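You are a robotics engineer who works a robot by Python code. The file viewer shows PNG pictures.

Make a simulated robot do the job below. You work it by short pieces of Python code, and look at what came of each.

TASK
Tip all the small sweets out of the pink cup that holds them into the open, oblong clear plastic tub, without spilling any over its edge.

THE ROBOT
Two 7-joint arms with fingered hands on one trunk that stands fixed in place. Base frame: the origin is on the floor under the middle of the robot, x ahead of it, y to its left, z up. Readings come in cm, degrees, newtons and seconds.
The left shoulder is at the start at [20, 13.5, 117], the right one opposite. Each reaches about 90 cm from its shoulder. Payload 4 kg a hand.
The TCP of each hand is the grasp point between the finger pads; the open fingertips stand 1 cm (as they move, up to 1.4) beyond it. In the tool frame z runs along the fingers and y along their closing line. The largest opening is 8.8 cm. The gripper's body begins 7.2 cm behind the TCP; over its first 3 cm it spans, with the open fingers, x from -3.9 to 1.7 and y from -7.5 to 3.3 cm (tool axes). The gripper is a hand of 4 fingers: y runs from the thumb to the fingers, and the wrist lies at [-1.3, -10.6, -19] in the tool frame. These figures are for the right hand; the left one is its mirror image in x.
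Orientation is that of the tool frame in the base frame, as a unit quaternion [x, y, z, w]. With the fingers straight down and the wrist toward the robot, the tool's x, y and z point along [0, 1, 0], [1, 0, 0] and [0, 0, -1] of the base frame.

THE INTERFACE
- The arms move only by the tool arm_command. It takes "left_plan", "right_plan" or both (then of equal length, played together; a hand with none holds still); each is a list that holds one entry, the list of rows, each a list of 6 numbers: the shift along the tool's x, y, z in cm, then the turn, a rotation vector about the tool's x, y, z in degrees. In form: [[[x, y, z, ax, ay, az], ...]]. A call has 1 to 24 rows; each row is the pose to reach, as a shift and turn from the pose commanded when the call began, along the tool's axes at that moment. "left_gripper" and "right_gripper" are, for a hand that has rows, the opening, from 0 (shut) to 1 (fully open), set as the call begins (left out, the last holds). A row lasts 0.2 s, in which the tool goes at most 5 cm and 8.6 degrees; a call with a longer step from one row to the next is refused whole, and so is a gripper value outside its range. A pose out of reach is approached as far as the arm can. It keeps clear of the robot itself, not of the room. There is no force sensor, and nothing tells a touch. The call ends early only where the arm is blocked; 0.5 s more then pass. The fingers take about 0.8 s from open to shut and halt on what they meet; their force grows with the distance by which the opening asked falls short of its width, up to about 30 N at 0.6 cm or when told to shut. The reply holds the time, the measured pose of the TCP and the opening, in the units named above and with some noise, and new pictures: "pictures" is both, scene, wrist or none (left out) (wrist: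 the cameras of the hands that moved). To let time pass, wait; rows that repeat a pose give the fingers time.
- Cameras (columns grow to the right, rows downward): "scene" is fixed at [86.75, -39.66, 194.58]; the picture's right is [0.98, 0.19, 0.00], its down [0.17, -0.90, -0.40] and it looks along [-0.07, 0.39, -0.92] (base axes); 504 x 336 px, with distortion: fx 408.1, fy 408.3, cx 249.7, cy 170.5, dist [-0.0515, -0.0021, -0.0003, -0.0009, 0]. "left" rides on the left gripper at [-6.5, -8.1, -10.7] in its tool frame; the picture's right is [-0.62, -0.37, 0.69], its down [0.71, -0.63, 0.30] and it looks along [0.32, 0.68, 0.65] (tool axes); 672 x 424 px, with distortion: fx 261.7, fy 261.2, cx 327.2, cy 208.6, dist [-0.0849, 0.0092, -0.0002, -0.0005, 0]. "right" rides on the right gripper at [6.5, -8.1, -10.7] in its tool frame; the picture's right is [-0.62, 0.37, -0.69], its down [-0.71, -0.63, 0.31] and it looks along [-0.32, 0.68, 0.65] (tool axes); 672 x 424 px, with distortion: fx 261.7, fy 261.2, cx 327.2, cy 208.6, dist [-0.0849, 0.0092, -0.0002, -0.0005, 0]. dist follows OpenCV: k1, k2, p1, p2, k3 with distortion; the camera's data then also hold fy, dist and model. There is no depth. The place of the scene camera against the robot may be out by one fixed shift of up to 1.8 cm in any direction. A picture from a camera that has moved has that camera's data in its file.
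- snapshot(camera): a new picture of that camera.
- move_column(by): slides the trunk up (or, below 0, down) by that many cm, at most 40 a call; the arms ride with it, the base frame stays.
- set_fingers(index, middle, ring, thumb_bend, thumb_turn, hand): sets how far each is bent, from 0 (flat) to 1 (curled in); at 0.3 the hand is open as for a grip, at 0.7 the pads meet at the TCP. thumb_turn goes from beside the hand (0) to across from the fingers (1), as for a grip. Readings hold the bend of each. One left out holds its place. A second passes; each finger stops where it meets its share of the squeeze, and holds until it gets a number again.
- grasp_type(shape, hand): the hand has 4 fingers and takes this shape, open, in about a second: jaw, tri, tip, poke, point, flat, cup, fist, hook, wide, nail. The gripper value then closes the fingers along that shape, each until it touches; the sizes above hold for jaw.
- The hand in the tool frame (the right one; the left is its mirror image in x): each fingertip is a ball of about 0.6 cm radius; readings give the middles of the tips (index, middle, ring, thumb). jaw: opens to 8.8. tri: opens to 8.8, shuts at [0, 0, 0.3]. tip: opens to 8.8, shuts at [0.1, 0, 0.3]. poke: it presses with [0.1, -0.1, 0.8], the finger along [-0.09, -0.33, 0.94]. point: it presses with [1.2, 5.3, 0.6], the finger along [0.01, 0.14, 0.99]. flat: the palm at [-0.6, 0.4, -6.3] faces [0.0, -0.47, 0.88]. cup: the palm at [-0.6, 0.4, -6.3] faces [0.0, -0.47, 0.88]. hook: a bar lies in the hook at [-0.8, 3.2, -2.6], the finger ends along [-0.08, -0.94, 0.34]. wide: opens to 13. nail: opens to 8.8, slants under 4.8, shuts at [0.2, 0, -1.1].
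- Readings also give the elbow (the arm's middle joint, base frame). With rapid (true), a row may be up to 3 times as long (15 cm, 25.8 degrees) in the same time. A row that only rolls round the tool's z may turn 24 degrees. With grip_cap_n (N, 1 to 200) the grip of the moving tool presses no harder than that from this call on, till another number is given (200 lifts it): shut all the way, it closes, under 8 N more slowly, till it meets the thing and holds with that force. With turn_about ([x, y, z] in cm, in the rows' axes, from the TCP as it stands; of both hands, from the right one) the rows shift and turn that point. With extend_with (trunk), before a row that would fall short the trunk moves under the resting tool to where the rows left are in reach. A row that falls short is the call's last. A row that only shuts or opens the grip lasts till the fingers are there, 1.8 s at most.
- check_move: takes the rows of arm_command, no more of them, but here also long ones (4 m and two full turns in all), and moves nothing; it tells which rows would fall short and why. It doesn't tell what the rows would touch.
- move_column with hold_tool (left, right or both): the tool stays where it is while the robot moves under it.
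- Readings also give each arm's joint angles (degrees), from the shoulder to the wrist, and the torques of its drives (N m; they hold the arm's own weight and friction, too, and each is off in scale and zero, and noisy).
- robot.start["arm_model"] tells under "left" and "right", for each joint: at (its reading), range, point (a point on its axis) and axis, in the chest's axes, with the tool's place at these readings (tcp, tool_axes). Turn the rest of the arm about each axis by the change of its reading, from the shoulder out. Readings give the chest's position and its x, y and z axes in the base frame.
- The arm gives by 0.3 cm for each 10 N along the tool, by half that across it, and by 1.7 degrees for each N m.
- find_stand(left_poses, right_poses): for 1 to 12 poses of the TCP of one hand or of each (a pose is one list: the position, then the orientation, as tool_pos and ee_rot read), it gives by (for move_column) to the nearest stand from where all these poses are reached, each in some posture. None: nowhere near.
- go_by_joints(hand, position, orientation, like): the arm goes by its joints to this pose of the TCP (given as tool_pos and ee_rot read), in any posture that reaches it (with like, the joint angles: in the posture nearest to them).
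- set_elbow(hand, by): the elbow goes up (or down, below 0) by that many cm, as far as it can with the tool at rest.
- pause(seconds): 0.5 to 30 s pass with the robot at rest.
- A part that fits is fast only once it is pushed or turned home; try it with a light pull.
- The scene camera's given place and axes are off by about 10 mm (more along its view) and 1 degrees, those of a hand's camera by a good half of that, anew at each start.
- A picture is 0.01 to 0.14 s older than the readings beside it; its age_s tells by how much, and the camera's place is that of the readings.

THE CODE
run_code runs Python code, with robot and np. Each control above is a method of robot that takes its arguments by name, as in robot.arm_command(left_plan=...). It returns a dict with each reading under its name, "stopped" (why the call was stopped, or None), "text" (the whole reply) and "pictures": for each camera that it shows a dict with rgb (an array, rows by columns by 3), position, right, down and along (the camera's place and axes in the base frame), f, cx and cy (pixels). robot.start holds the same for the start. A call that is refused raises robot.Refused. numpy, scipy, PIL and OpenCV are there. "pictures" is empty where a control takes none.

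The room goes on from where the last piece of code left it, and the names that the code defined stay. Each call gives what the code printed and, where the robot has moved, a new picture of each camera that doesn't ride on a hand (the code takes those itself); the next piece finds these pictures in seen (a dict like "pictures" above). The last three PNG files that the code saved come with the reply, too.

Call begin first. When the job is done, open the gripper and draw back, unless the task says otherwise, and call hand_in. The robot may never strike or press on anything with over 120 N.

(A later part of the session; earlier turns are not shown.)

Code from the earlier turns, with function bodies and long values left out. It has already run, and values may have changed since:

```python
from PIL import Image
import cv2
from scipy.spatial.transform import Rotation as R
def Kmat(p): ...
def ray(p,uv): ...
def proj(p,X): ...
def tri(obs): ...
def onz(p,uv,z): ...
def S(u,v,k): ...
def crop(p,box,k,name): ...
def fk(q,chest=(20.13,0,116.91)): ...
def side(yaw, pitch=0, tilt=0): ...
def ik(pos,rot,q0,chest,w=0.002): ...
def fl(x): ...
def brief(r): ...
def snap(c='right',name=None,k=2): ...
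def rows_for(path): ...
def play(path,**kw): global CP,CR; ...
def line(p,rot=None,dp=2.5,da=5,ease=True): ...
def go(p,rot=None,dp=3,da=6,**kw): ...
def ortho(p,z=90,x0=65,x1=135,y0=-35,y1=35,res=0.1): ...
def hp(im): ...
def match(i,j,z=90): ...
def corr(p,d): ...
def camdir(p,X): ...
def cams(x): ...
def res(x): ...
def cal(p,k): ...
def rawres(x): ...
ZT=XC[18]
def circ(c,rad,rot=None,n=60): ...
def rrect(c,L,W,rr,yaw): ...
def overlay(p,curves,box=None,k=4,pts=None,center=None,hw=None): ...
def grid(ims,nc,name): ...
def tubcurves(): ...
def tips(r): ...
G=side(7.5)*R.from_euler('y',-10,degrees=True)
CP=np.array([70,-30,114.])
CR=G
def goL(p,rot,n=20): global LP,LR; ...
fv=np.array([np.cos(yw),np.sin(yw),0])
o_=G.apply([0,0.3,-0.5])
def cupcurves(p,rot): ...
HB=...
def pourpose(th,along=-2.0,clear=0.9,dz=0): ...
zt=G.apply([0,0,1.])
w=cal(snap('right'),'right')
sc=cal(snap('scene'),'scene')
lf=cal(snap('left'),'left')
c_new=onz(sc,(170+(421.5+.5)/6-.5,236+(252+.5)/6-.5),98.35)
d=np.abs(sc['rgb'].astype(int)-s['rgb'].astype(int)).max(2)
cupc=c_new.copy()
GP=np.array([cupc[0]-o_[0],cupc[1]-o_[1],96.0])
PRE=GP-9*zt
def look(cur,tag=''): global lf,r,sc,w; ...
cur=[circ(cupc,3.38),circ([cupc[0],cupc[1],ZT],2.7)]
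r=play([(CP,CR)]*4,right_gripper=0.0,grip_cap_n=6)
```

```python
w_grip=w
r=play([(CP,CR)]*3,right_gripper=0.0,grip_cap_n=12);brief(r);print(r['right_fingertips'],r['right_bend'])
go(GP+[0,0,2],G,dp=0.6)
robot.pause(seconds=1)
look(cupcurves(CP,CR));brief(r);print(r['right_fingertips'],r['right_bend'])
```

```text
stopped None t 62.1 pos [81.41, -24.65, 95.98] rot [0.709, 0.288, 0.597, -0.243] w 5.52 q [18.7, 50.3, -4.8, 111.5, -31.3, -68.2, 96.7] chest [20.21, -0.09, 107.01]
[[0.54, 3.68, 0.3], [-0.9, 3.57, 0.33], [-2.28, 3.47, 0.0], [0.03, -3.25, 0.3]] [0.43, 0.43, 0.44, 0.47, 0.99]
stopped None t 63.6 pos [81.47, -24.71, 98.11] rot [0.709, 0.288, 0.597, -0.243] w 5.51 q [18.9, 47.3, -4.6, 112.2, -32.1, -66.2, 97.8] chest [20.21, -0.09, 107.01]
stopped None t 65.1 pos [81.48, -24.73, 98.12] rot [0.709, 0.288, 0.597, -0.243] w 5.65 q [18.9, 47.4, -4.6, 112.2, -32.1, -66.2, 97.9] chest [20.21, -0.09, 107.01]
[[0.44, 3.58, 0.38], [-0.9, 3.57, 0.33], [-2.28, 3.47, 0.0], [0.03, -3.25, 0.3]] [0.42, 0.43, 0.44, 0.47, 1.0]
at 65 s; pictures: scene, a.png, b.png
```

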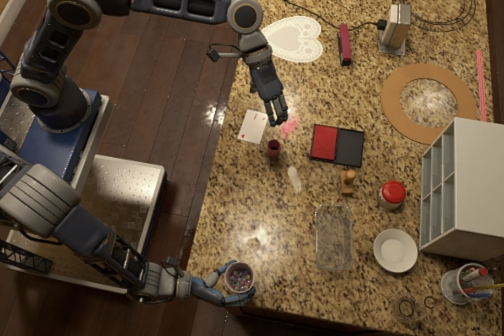

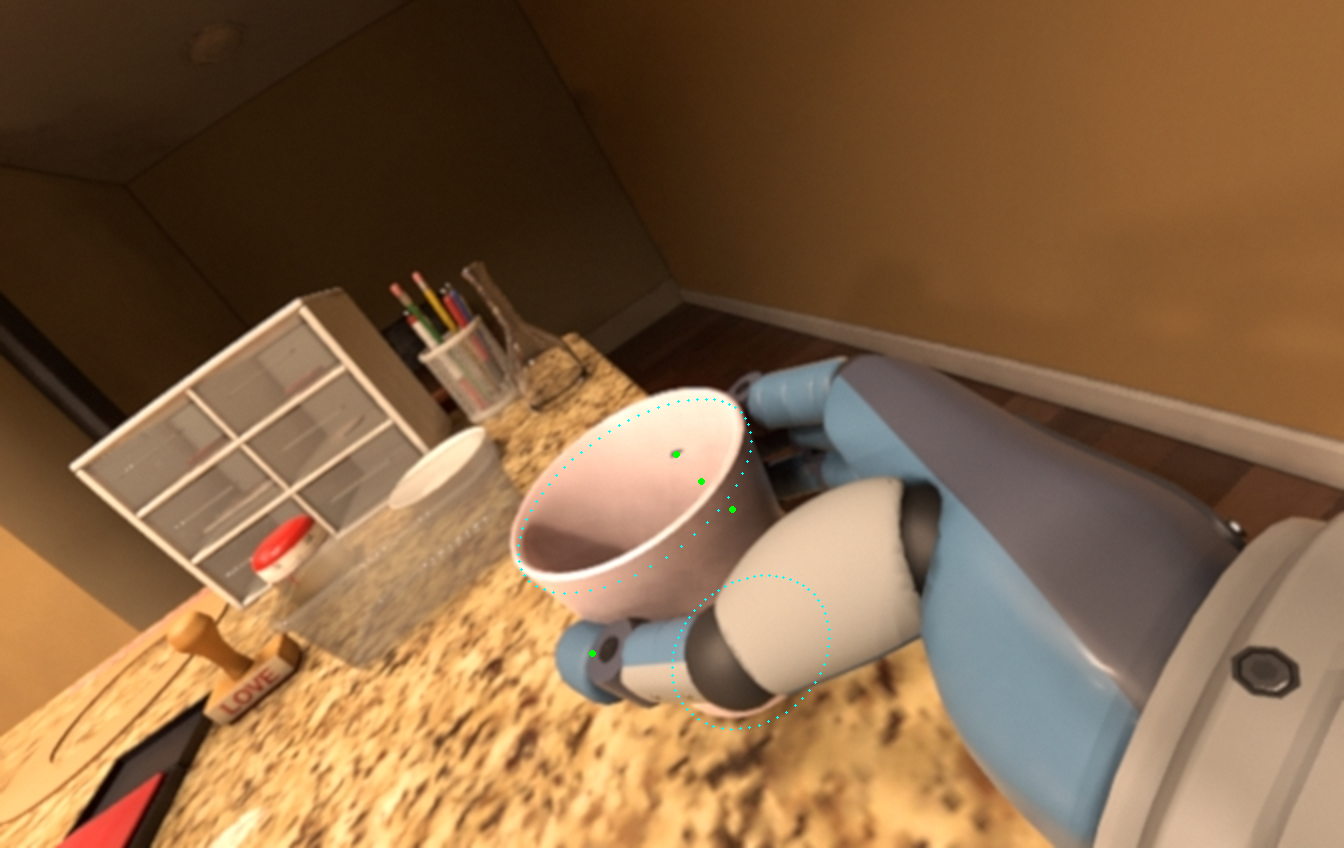

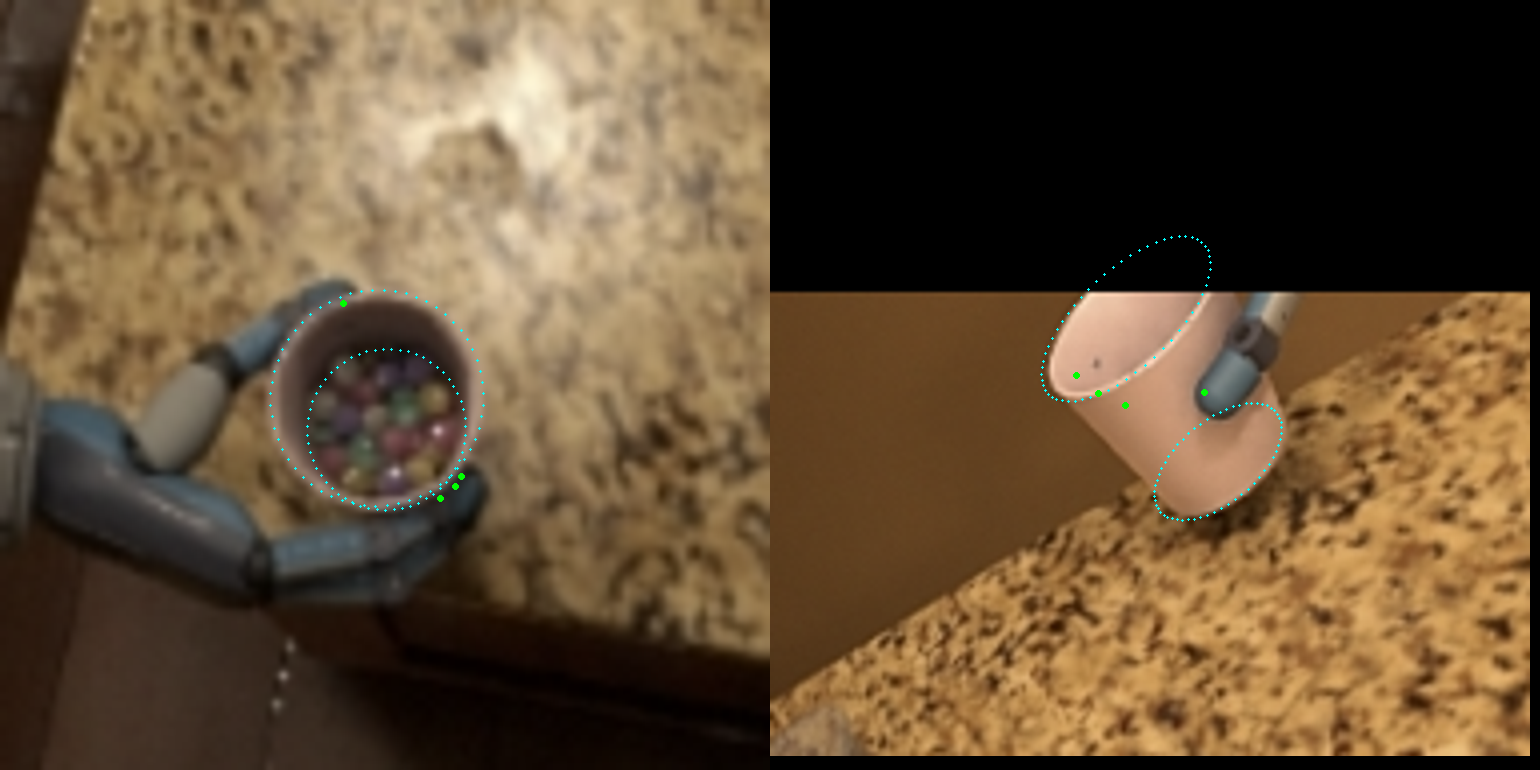

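```python
w_a=w
r=play([(CP,CR)]*4,right_gripper=0.0,grip_cap_n=9);brief(r);print(r['right_fingertips'],r['right_bend'])
robot.pause(seconds=1)
w_b=snap('right')
dd=np.abs(w_b['rgb'][190:300,250:380].astype(int)-w_a['rgb'][190:300,250:380]).mean();print('change',dd)
if dd<4:
    go([GP[0]+1,GP[1]+1.5,104.5],G,dp=1.5)
    go([93,-19.5,104.5],G,dp=1.5)
look(cupcurves(CP,CR)+tubcurves());brief(r);print(r['right_fingertips'],r['right_bend'])
grid([overlay(sc,cupcurves(CP,CR)+tubcurves(),center=[97,-15,97],hw=75,k=5),overlay(lf,cupcurves(CP,CR)+tubcurves(),center=[97,-15,99],hw=95,k=4)],2,'b.png')
```

```text
stopped None t 65.9 pos [81.48, -24.73, 98.12] rot [0.709, 0.288, 0.597, -0.243] w 5.45 q [18.9, 47.4, -4.6, 112.2, -32.1, -66.2, 97.9] chest [20.21, -0.09, 107.01]
[[0.54, 3.56, 0.29], [-0.9, 3.57, 0.33], [-2.28, 3.47, 0.0], [-0.01, -3.24, 0.25]] [0.43, 0.43, 0.44, 0.49, 1.0]
change 7.193263403263403
stopped None t 67.4 pos [81.48, -24.73, 98.12] rot [0.709, 0.288, 0.597, -0.243] w 5.54 q [18.9, 47.4, -4.6, 112.2, -32.1, -66.2, 97.9] chest [20.21, -0.09, 107.01]
[[0.54, 3.56, 0.29], [-0.9, 3.57, 0.33], [-2.28, 3.41, 0.02], [0.06, -3.15, 0.31]] [0.42, 0.43, 0.45, 0.47, 0.99]
at 67 s; pictures: scene, a.png, b.png
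```

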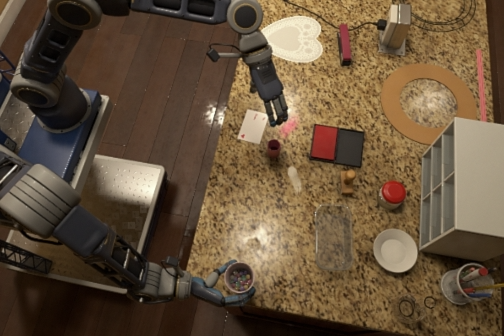

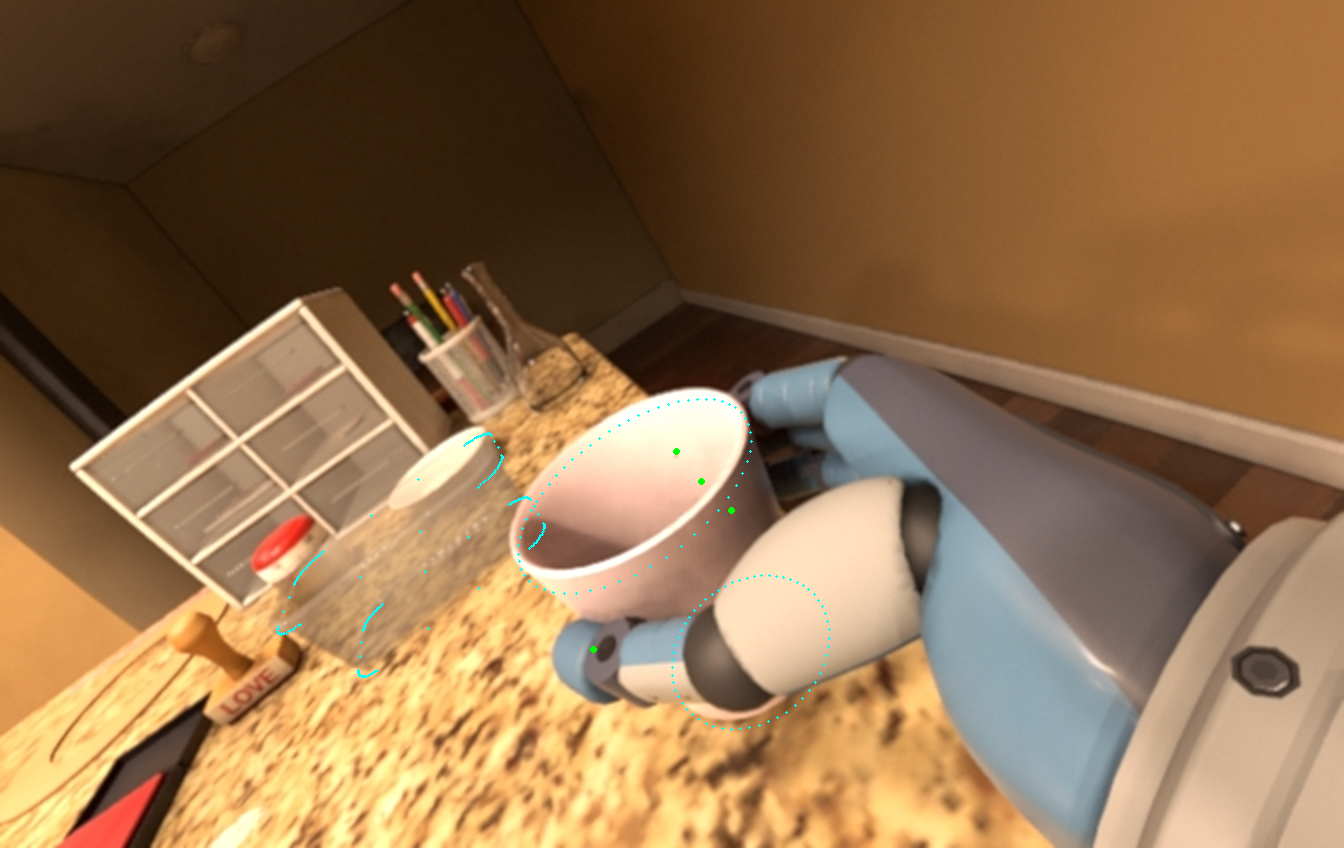

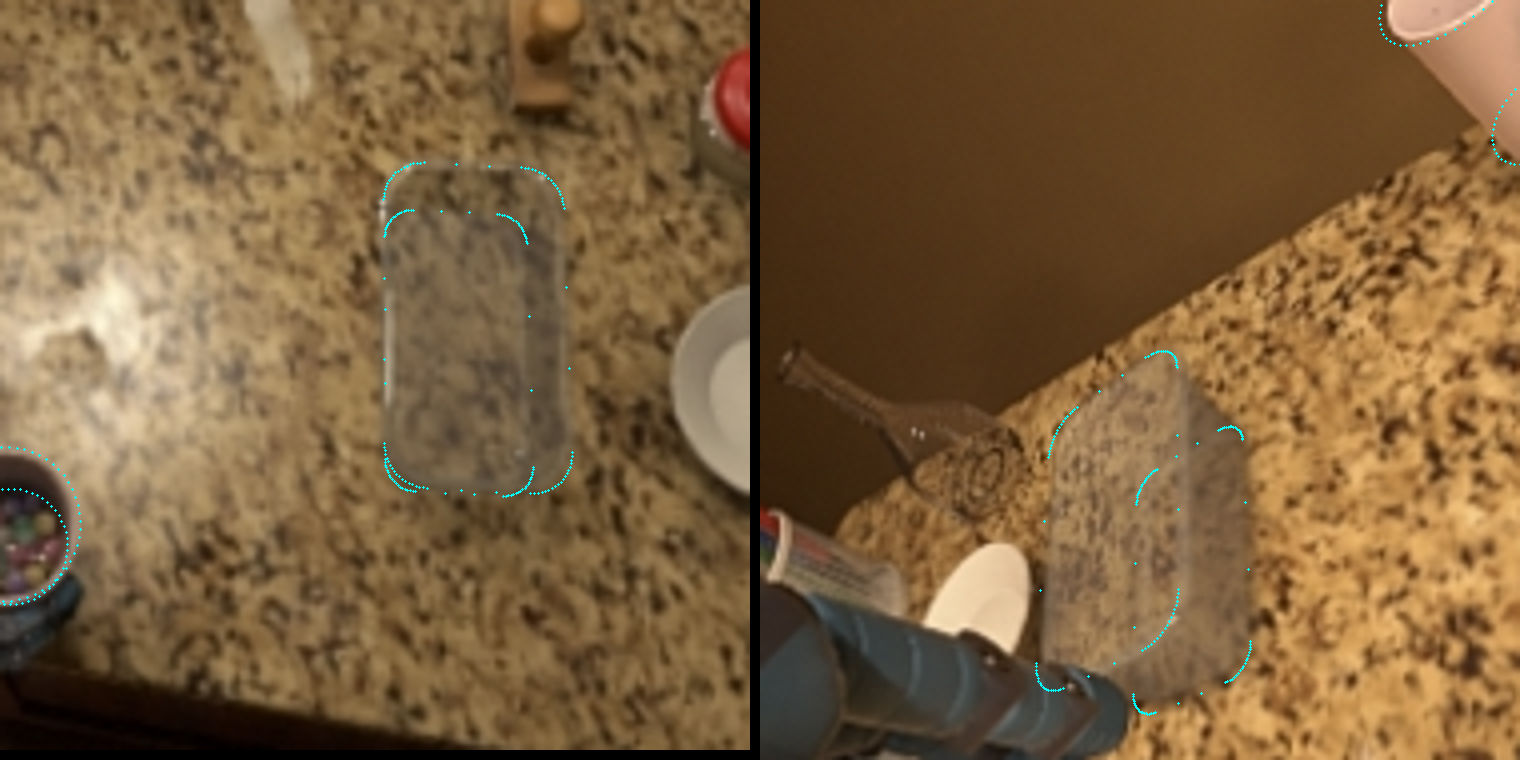

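```python
def chg(a,b): return np.abs(a['rgb'][190:300,250:380].astype(int)-b['rgb'][190:300,250:380]).mean()
w_a=snap('right');r=robot.pause(seconds=4);w_b=snap('right');dd=chg(w_a,w_b);print('change',dd,r['right_fingertips'])
if dd<4:
    go([GP[0]+1,GP[1]+1.5,104.5],G,dp=1.5)
    go(pourpose(0,dz=1.5)[0],G,dp=1.5)
def look2():
    global w,sc,lf,r
    r=robot.pause(seconds=0.5)
    w=cal(snap('right'),'right');sc=cal(snap('scene'),'scene');lf=cal(snap('left'),'left')
    cc=cupcurves(np.array(r['right_tool_pos']),R.from_quat(r['right_ee_rot']))+tubcurves()
    overlay(w,cc,k=2).save('a.png')
    grid([overlay(sc,cc,center=[101,-13,97],hw=62,k=6),overlay(lf,cc,center=[100,-14,99],hw=93,k=4)],2,'b.png')
    brief(r);print(r['right_fingertips'],r['right_bend'])
look2()
```

```text
change 11.740885780885781 [[0.45, 3.53, 0.42], [-0.9, 3.57, 0.33], [-2.25, 3.52, 0.01], [-0.14, -3.22, 0.27]]
stopped None t 71.9 pos [81.48, -24.73, 98.12] rot [0.709, 0.288, 0.597, -0.243] w 5.66 q [18.9, 47.4, -4.6, 112.2, -32.1, -66.2, 97.9] chest [20.21, -0.09, 107.01]
[[0.45, 3.53, 0.42], [-0.9, 3.57, 0.33], [-2.25, 3.52, 0.01], [0.0, -3.32, 0.23]] [0.42, 0.43, 0.44, 0.47, 0.99]
at 72 s; pictures: scene, a.png, b.png
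```

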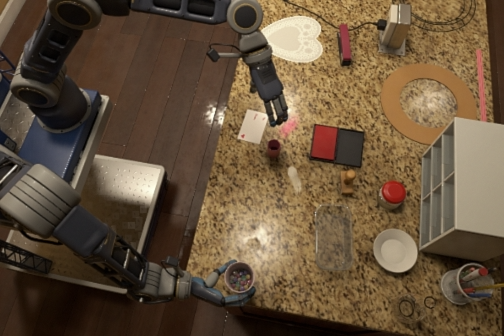

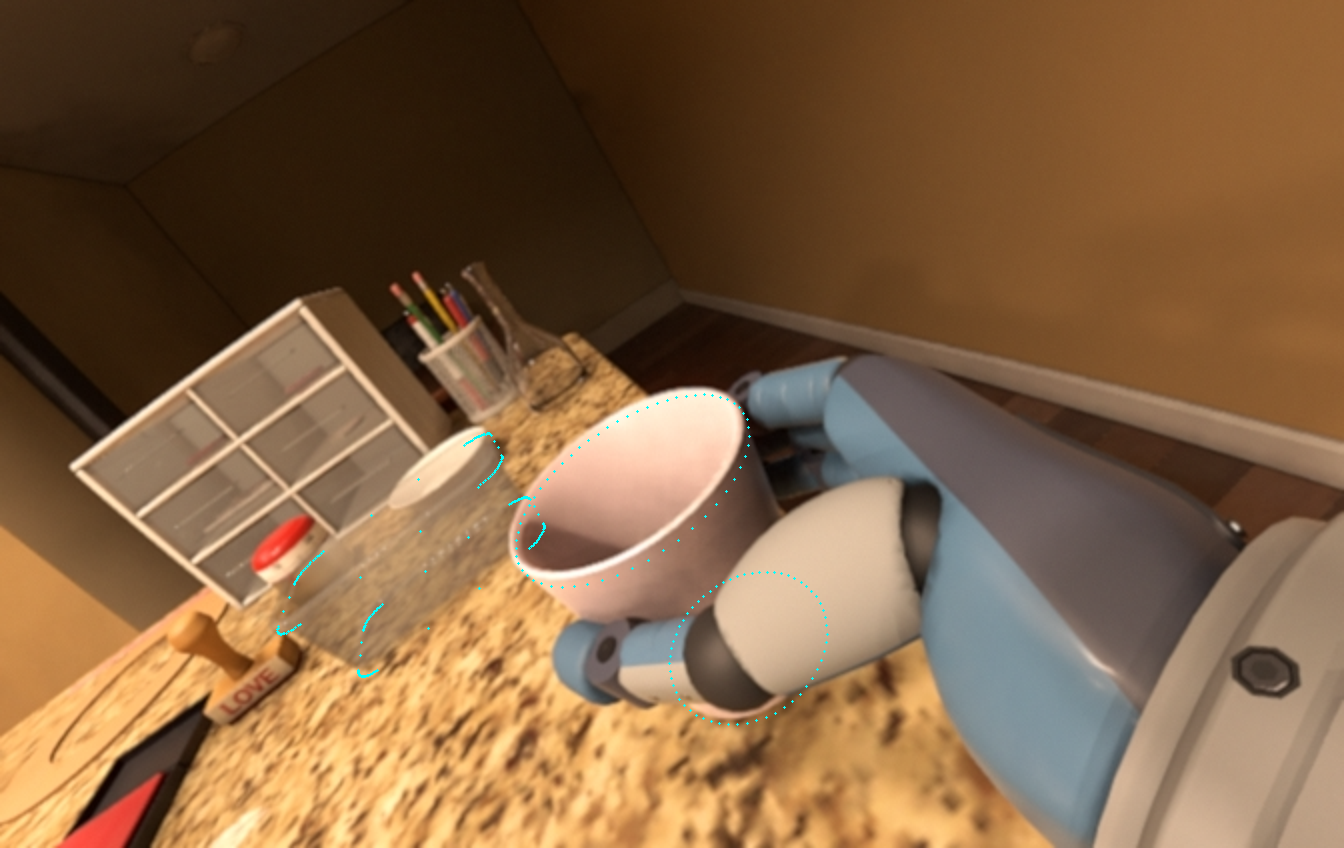

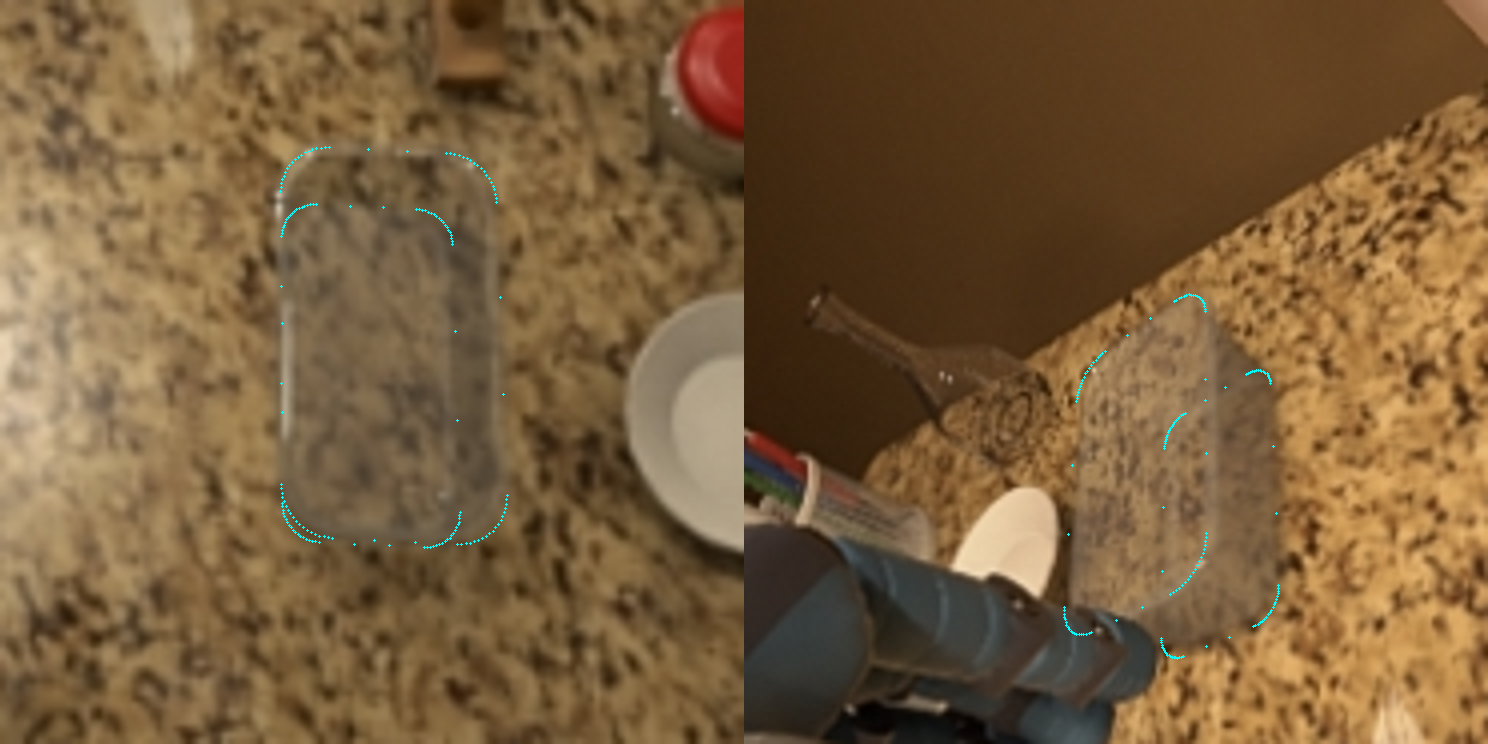

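```python
def rimshift(a,b):
    out=[]
    for (x0,y0,x1,y1) in [(258,272,300,295),(345,196,376,240)]:
        ga=cv2.cvtColor(a['rgb'],cv2.COLOR_RGB2GRAY).astype('f4');gb=cv2.cvtColor(b['rgb'],cv2.COLOR_RGB2GRAY).astype('f4')
        up=lambda g:cv2.resize(g,None,fx=4,fy=4,interpolation=cv2.INTER_CUBIC)
        m=cv2.matchTemplate(up(gb[y0-10:y1+10,x0-10:x1+10]),up(ga[y0:y1,x0:x1]),cv2.TM_CCOEFF_NORMED)
        _,mx,_,p=cv2.minMaxLoc(m);out.append([(p[0]-40)/4,(p[1]-40)/4,round(mx,2)])
    return np.array(out)
print(rimshift(w_grip,w),rimshift(w_a,w_b),rimshift(w_b,w),sep='\n')
if np.abs(rimshift(w_grip,w)[:,:2]).max()<3:
    go([GP[0]+1,GP[1]+1.5,104.5],G,dp=1.5)
    go(pourpose(0,dz=1.5)[0],G,dp=1.5)
    look2();print(rimshift(w_grip,w))
```

```text
[[0.   0.   0.99]
 [0.25 0.   1.  ]]
[[-0.5   2.    0.99]
 [-1.5   0.    1.  ]]
[[-0.75 -1.5   0.99]
 [-0.5  -0.75  1.  ]]
stopped None t 73.8 pos [82.47, -23.14, 104.7] rot [0.709, 0.288, 0.597, -0.243] w 5.66 q [16.7, 38.6, -4.6, 112.6, -32.6, -58.4, 101.8] chest [20.26, -0.09, 106.97]
stopped None t 78.3 pos [102.17, -16.19, 103.97] rot [0.709, 0.288, 0.597, -0.243] w 5.45 q [7.3, 60.7, -0.6, 64.3, -29.5, -30.5, 108.6] chest [20.29, -0.08, 106.99]
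stopped None t 78.8 pos [102.18, -16.05, 103.82] rot [0.709, 0.288, 0.597, -0.243] w 5.45 q [7.3, 60.8, -0.6, 64.2, -29.4, -30.5, 108.5] chest [20.29, -0.08, 107.0]
[[0.5, 3.6, 0.26], [-0.9, 3.57, 0.33], [-2.42, 3.51, -0.07], [-0.02, -3.16, 0.19]] [0.42, 0.43, 0.44, 0.5, 1.0]
[[2.75 0.   0.98]
 [3.25 1.25 0.99]]
at 79 s; pictures: scene, a.png, b.png
```

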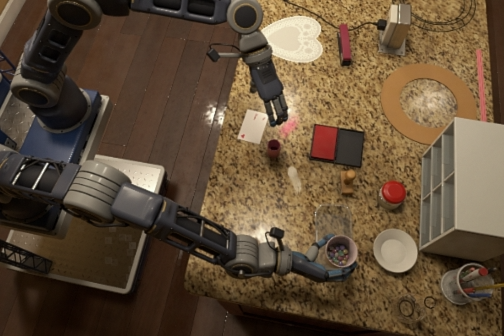

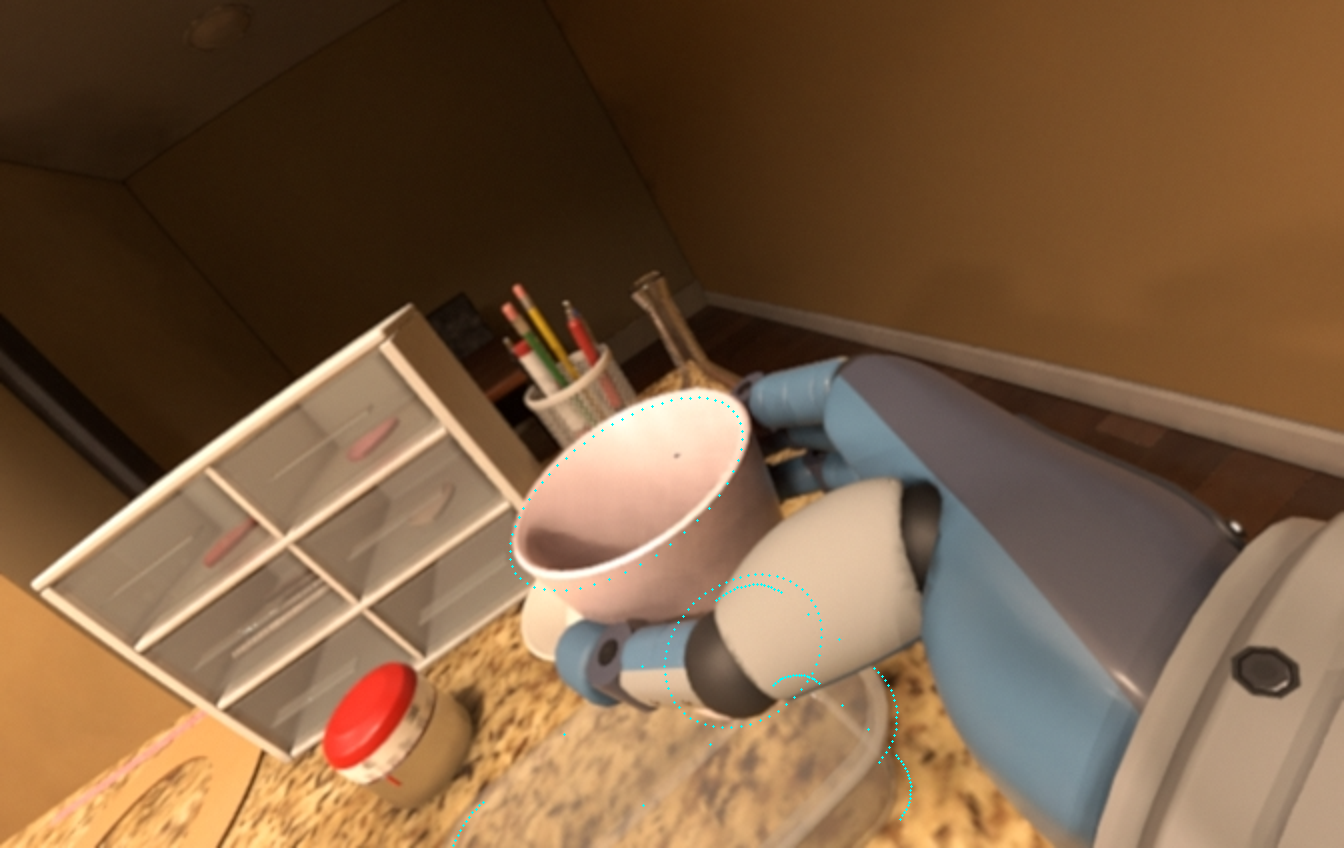

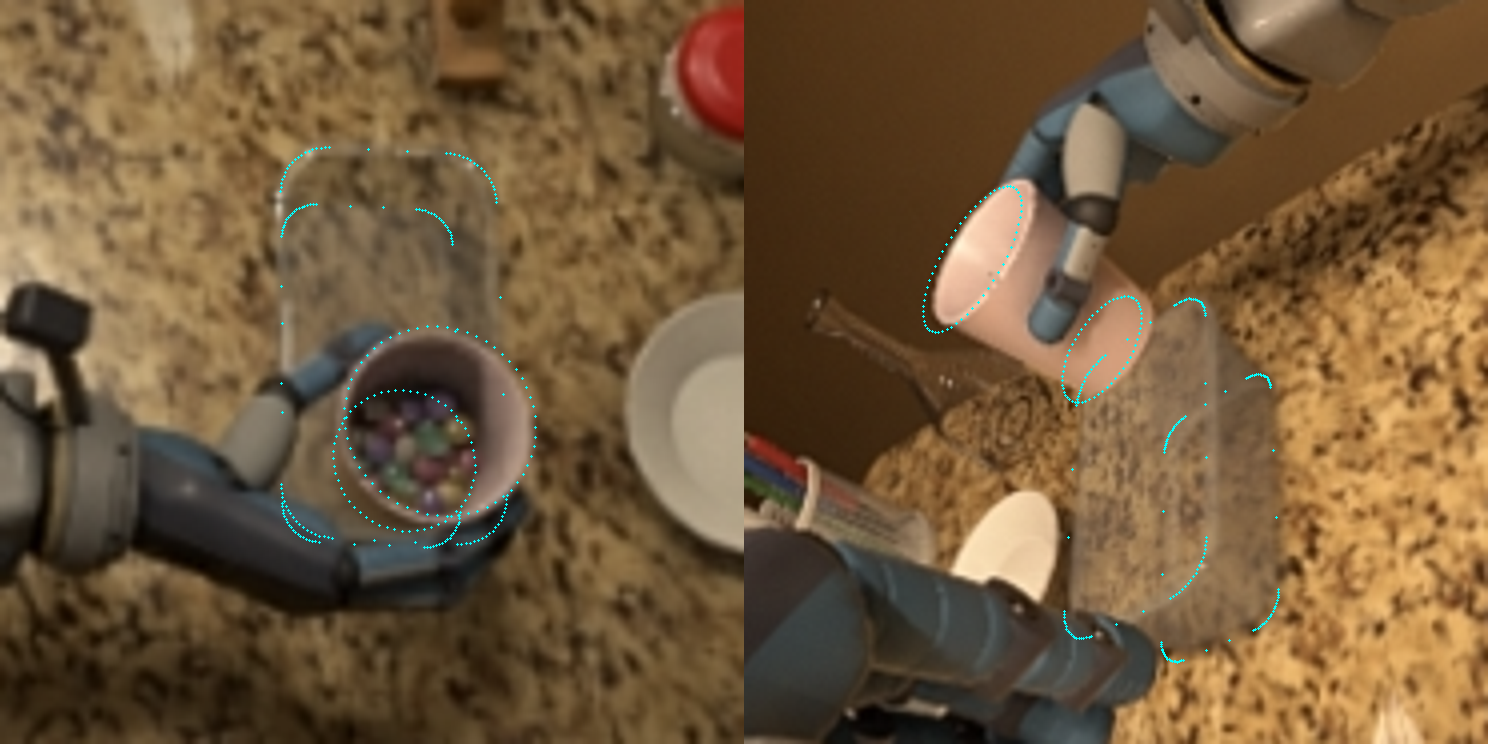

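```python
HB[0]=([0,-3.4,0.2],0.9);HB[1]=([0,-3.7,-1.8],0.9)
def pp(t,dz=0): return pourpose(t,along=-1.8,clear=1.0,dz=dz)[:2]
for t in (58,70,80,90,100,110,120):print(t,pourpose(t,along=-1.8,clear=1.0)[2])
ths=np.linspace(0,58,21)[1:]
r=play([pp(t,dz=1.4*max(0,1-t/50)) for t in ths])
look2();print(rimshift(w_grip,w))
```

```text
58 [101.58 -13.18 100.83]
70 [101.58 -13.18  99.38]
80 [101.58 -13.18  98.82]
90 [101.58 -13.18  98.4 ]
100 [101.58 -13.18  97.99]
110 [101.58 -13.18  97.59]
120 [101.58 -13.18  97.51]
stopped None t 84.0 pos [102.32, -16.58, 102.05] rot [0.699, 0.555, 0.426, 0.145] w 5.37 q [-9.8, 63.8, -30.6, 66.1, -11.1, -35.9, 61.8] chest [20.29, -0.07, 106.94]
[[0.5, 3.6, 0.26], [-0.9, 3.57, 0.33], [-2.27, 3.44, 0.02], [-0.02, -3.16, 0.19]] [0.43, 0.43, 0.44, 0.49, 0.99]
[[10.   -8.5   0.05]
 [10.    3.25  0.52]]
at 84 s; pictures: scene, a.png, b.png
```

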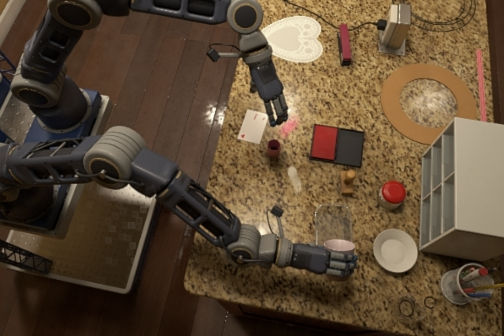

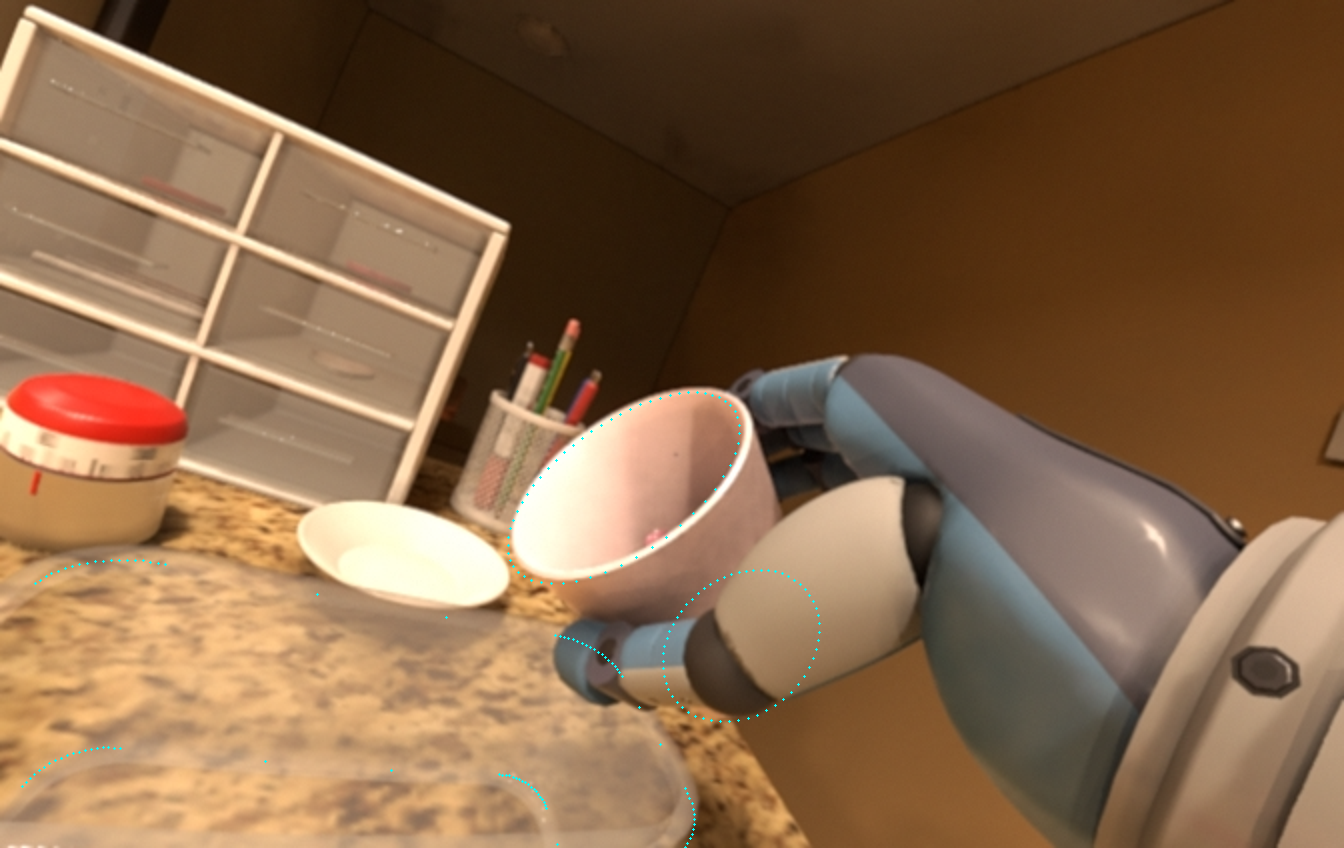

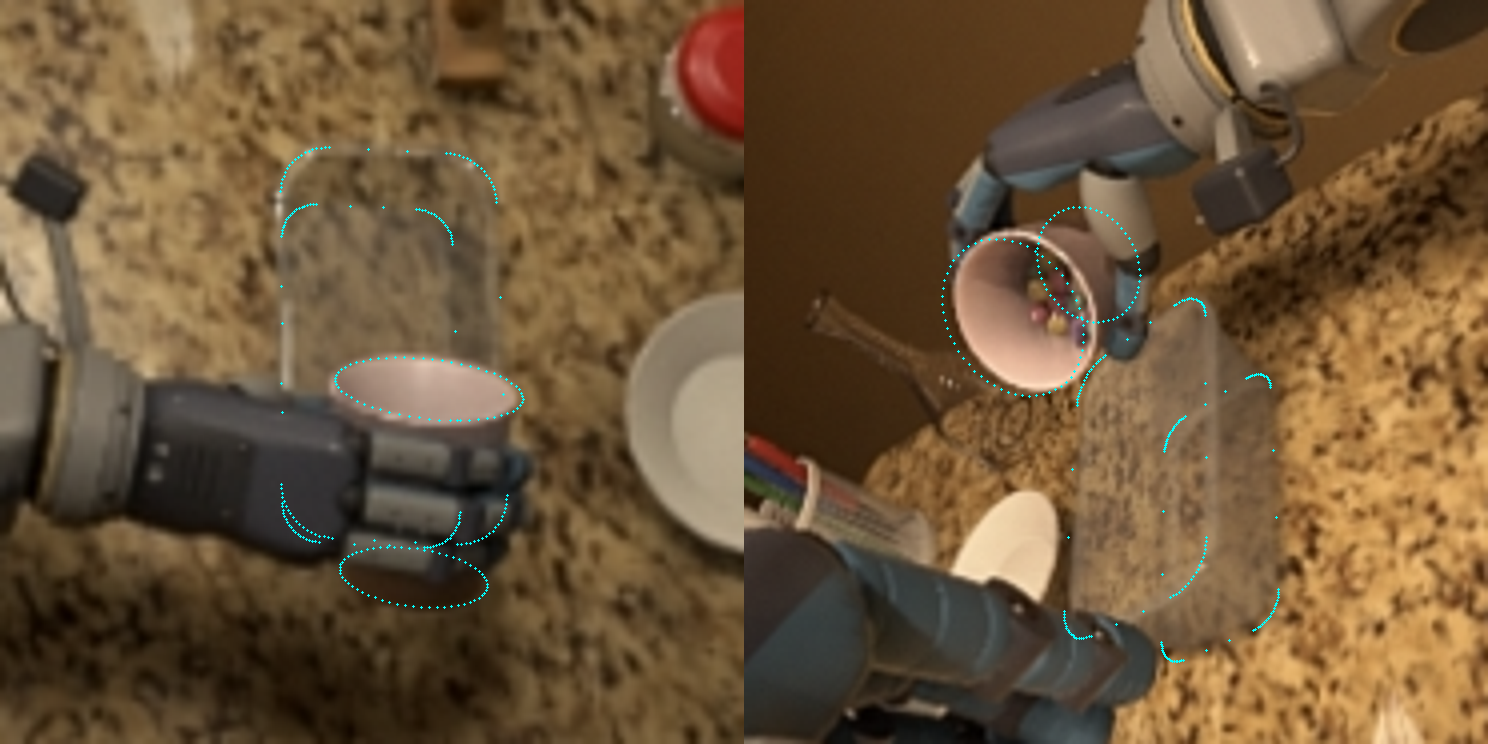

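```python
def pp(t,dz=0):
    p,rot,_=pourpose(t,along=-1.8,clear=1.1,dz=dz);return p+0.2*fv,rot
r=play([pp(t) for t in np.linspace(58,80,19)[1:]])
robot.pause(seconds=0.7)
look2()
```

```text
stopped None t 89.3 pos [102.28, -15.91, 101.32] rot [0.648, 0.621, 0.33, 0.292] w 5.53 q [-17.3, 68.2, -42.7, 67.2, -2.2, -38.8, 44.4] chest [20.22, 0.05, 107.09]
[[0.51, 3.7, 0.44], [-0.86, 3.52, 0.39], [-2.45, 3.44, 0.01], [0.02, -3.36, 0.24]] [0.43, 0.43, 0.45, 0.47, 0.99]
at 89 s; pictures: scene, a.png, b.png
```

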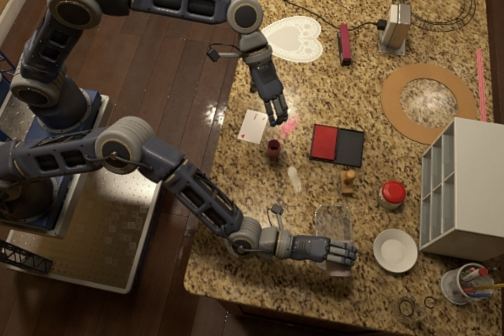

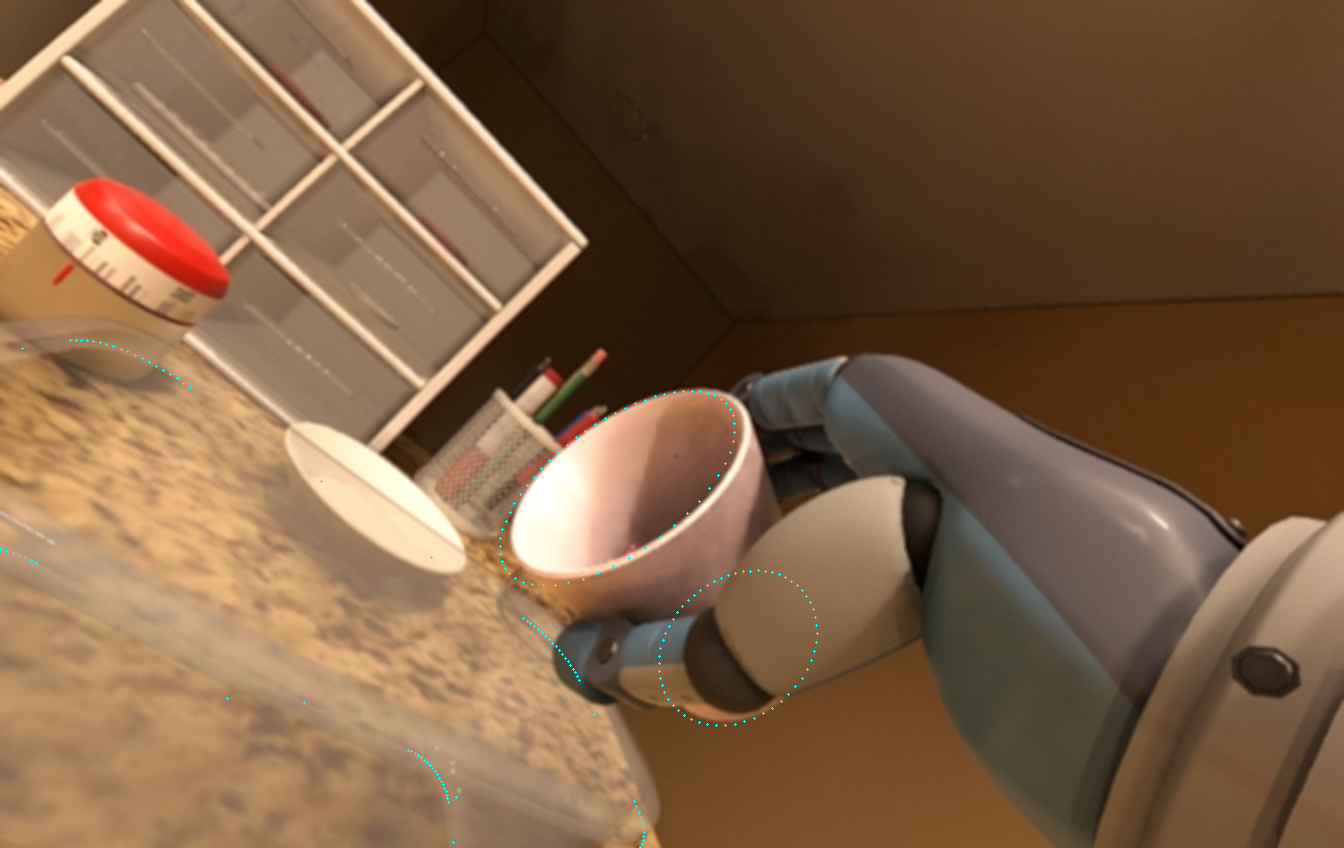

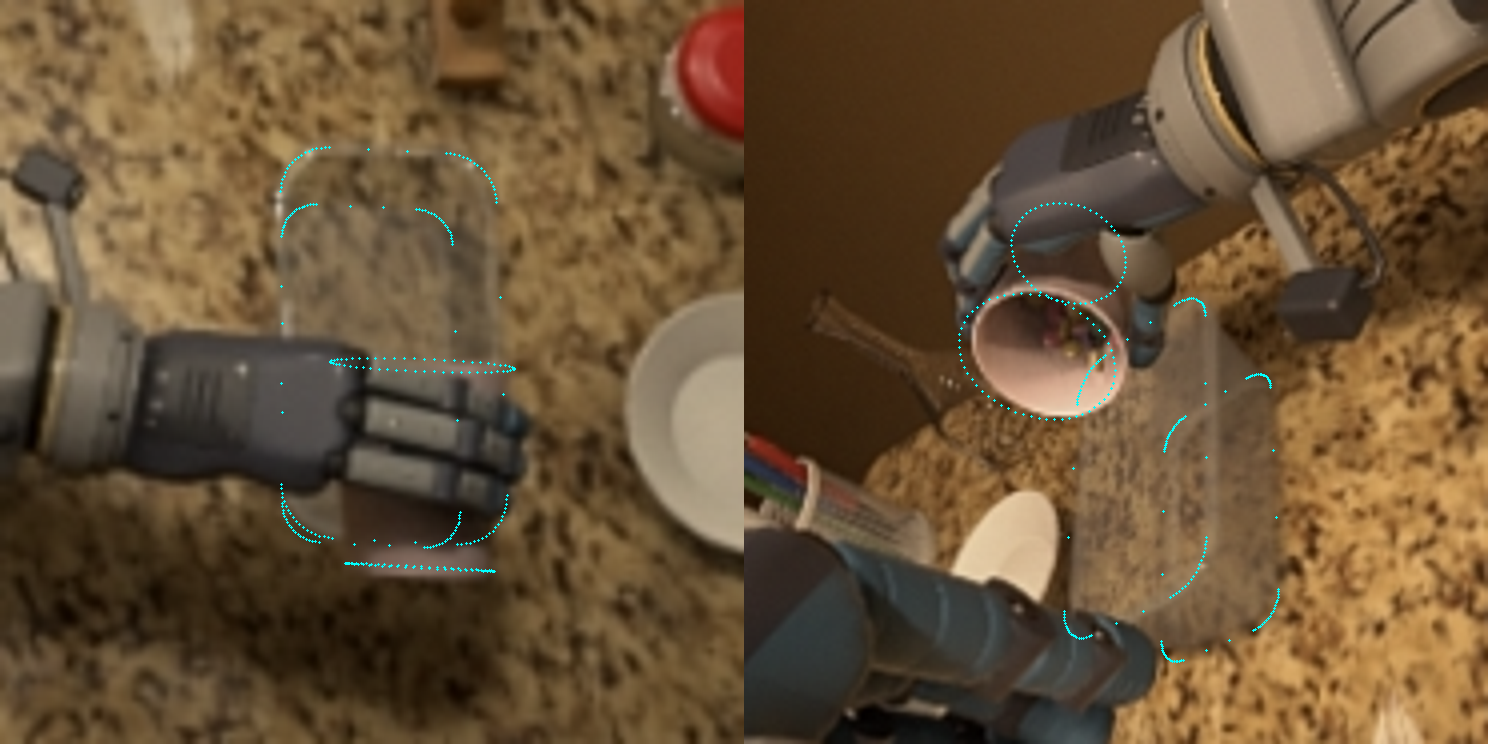

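```python
r=play([pp(t,dz=0.15) for t in np.linspace(80,94,19)[1:]])
robot.pause(seconds=1.0)
look2()
```

```text
stopped None t 94.9 pos [102.36, -15.32, 101.45] rot [0.603, 0.652, 0.264, 0.376] w 5.53 q [-21.1, 70.7, -48.8, 67.7, 2.2, -39.9, 33.5] chest [20.22, 0.05, 107.09]
[[0.51, 3.7, 0.44], [-0.86, 3.52, 0.39], [-2.45, 3.44, 0.01], [0.02, -3.36, 0.24]] [0.43, 0.43, 0.45, 0.47, 0.99]
at 95 s; pictures: scene, a.png, b.png
```

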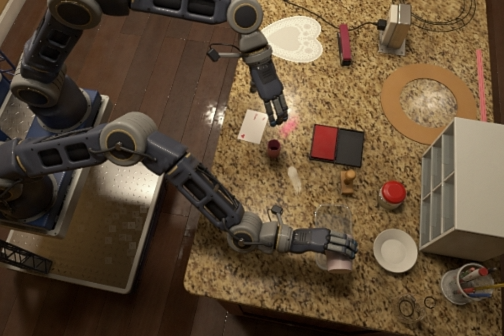

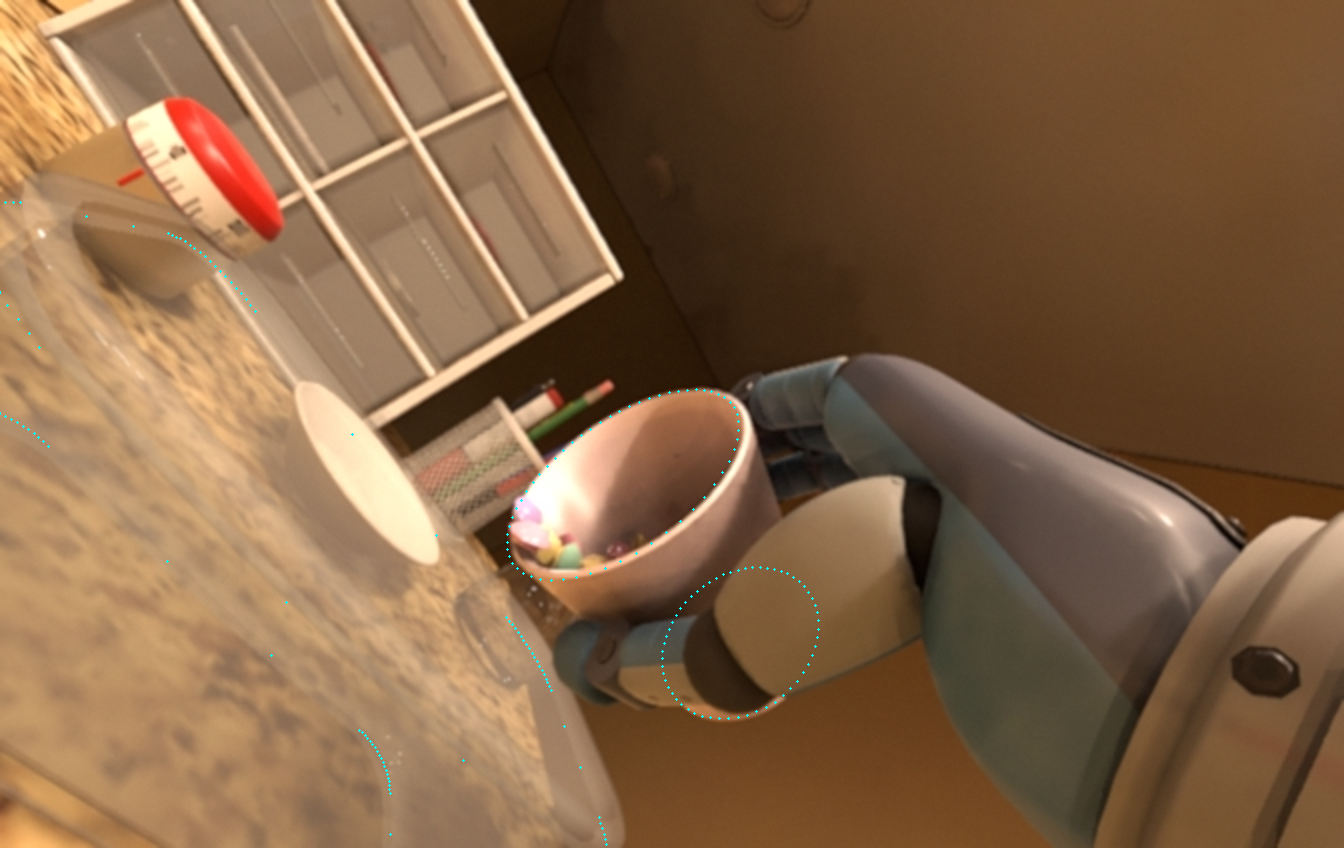

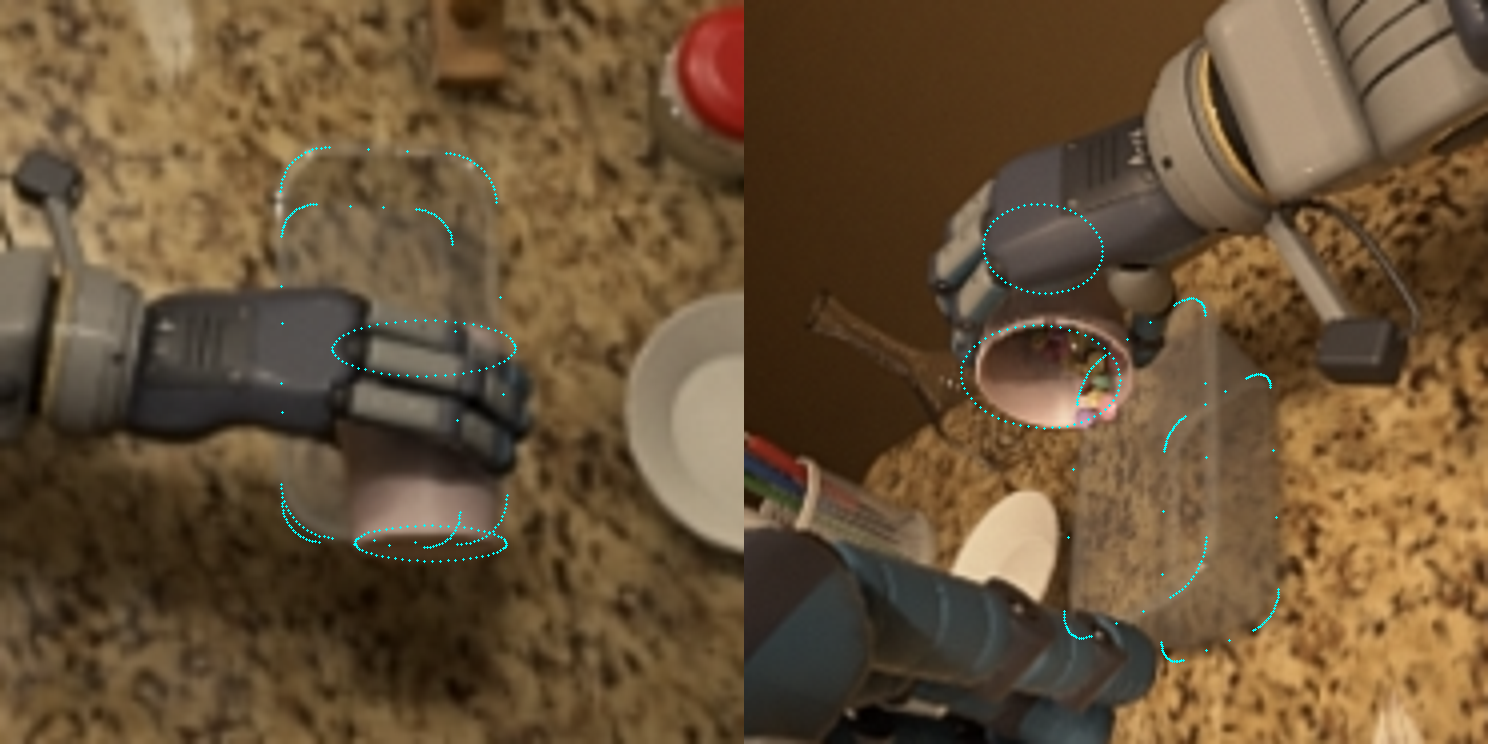

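```python
r=play([pp(t,dz=0.1) for t in np.linspace(94,104,21)[1:]])
robot.pause(seconds=1.0)
look2()
```

```text
stopped None t 101.2 pos [102.28, -14.81, 101.38] rot [0.566, 0.668, 0.212, 0.433] w 5.53 q [-23.8, 72.6, -52.9, 68.4, 4.9, -40.8, 26.0] chest [20.22, 0.05, 107.09]
[[0.51, 3.7, 0.44], [-0.86, 3.52, 0.39], [-2.45, 3.44, 0.01], [-0.01, -3.15, 0.23]] [0.43, 0.43, 0.45, 0.47, 0.99]
at 102 s; pictures: scene, a.png, b.png
```

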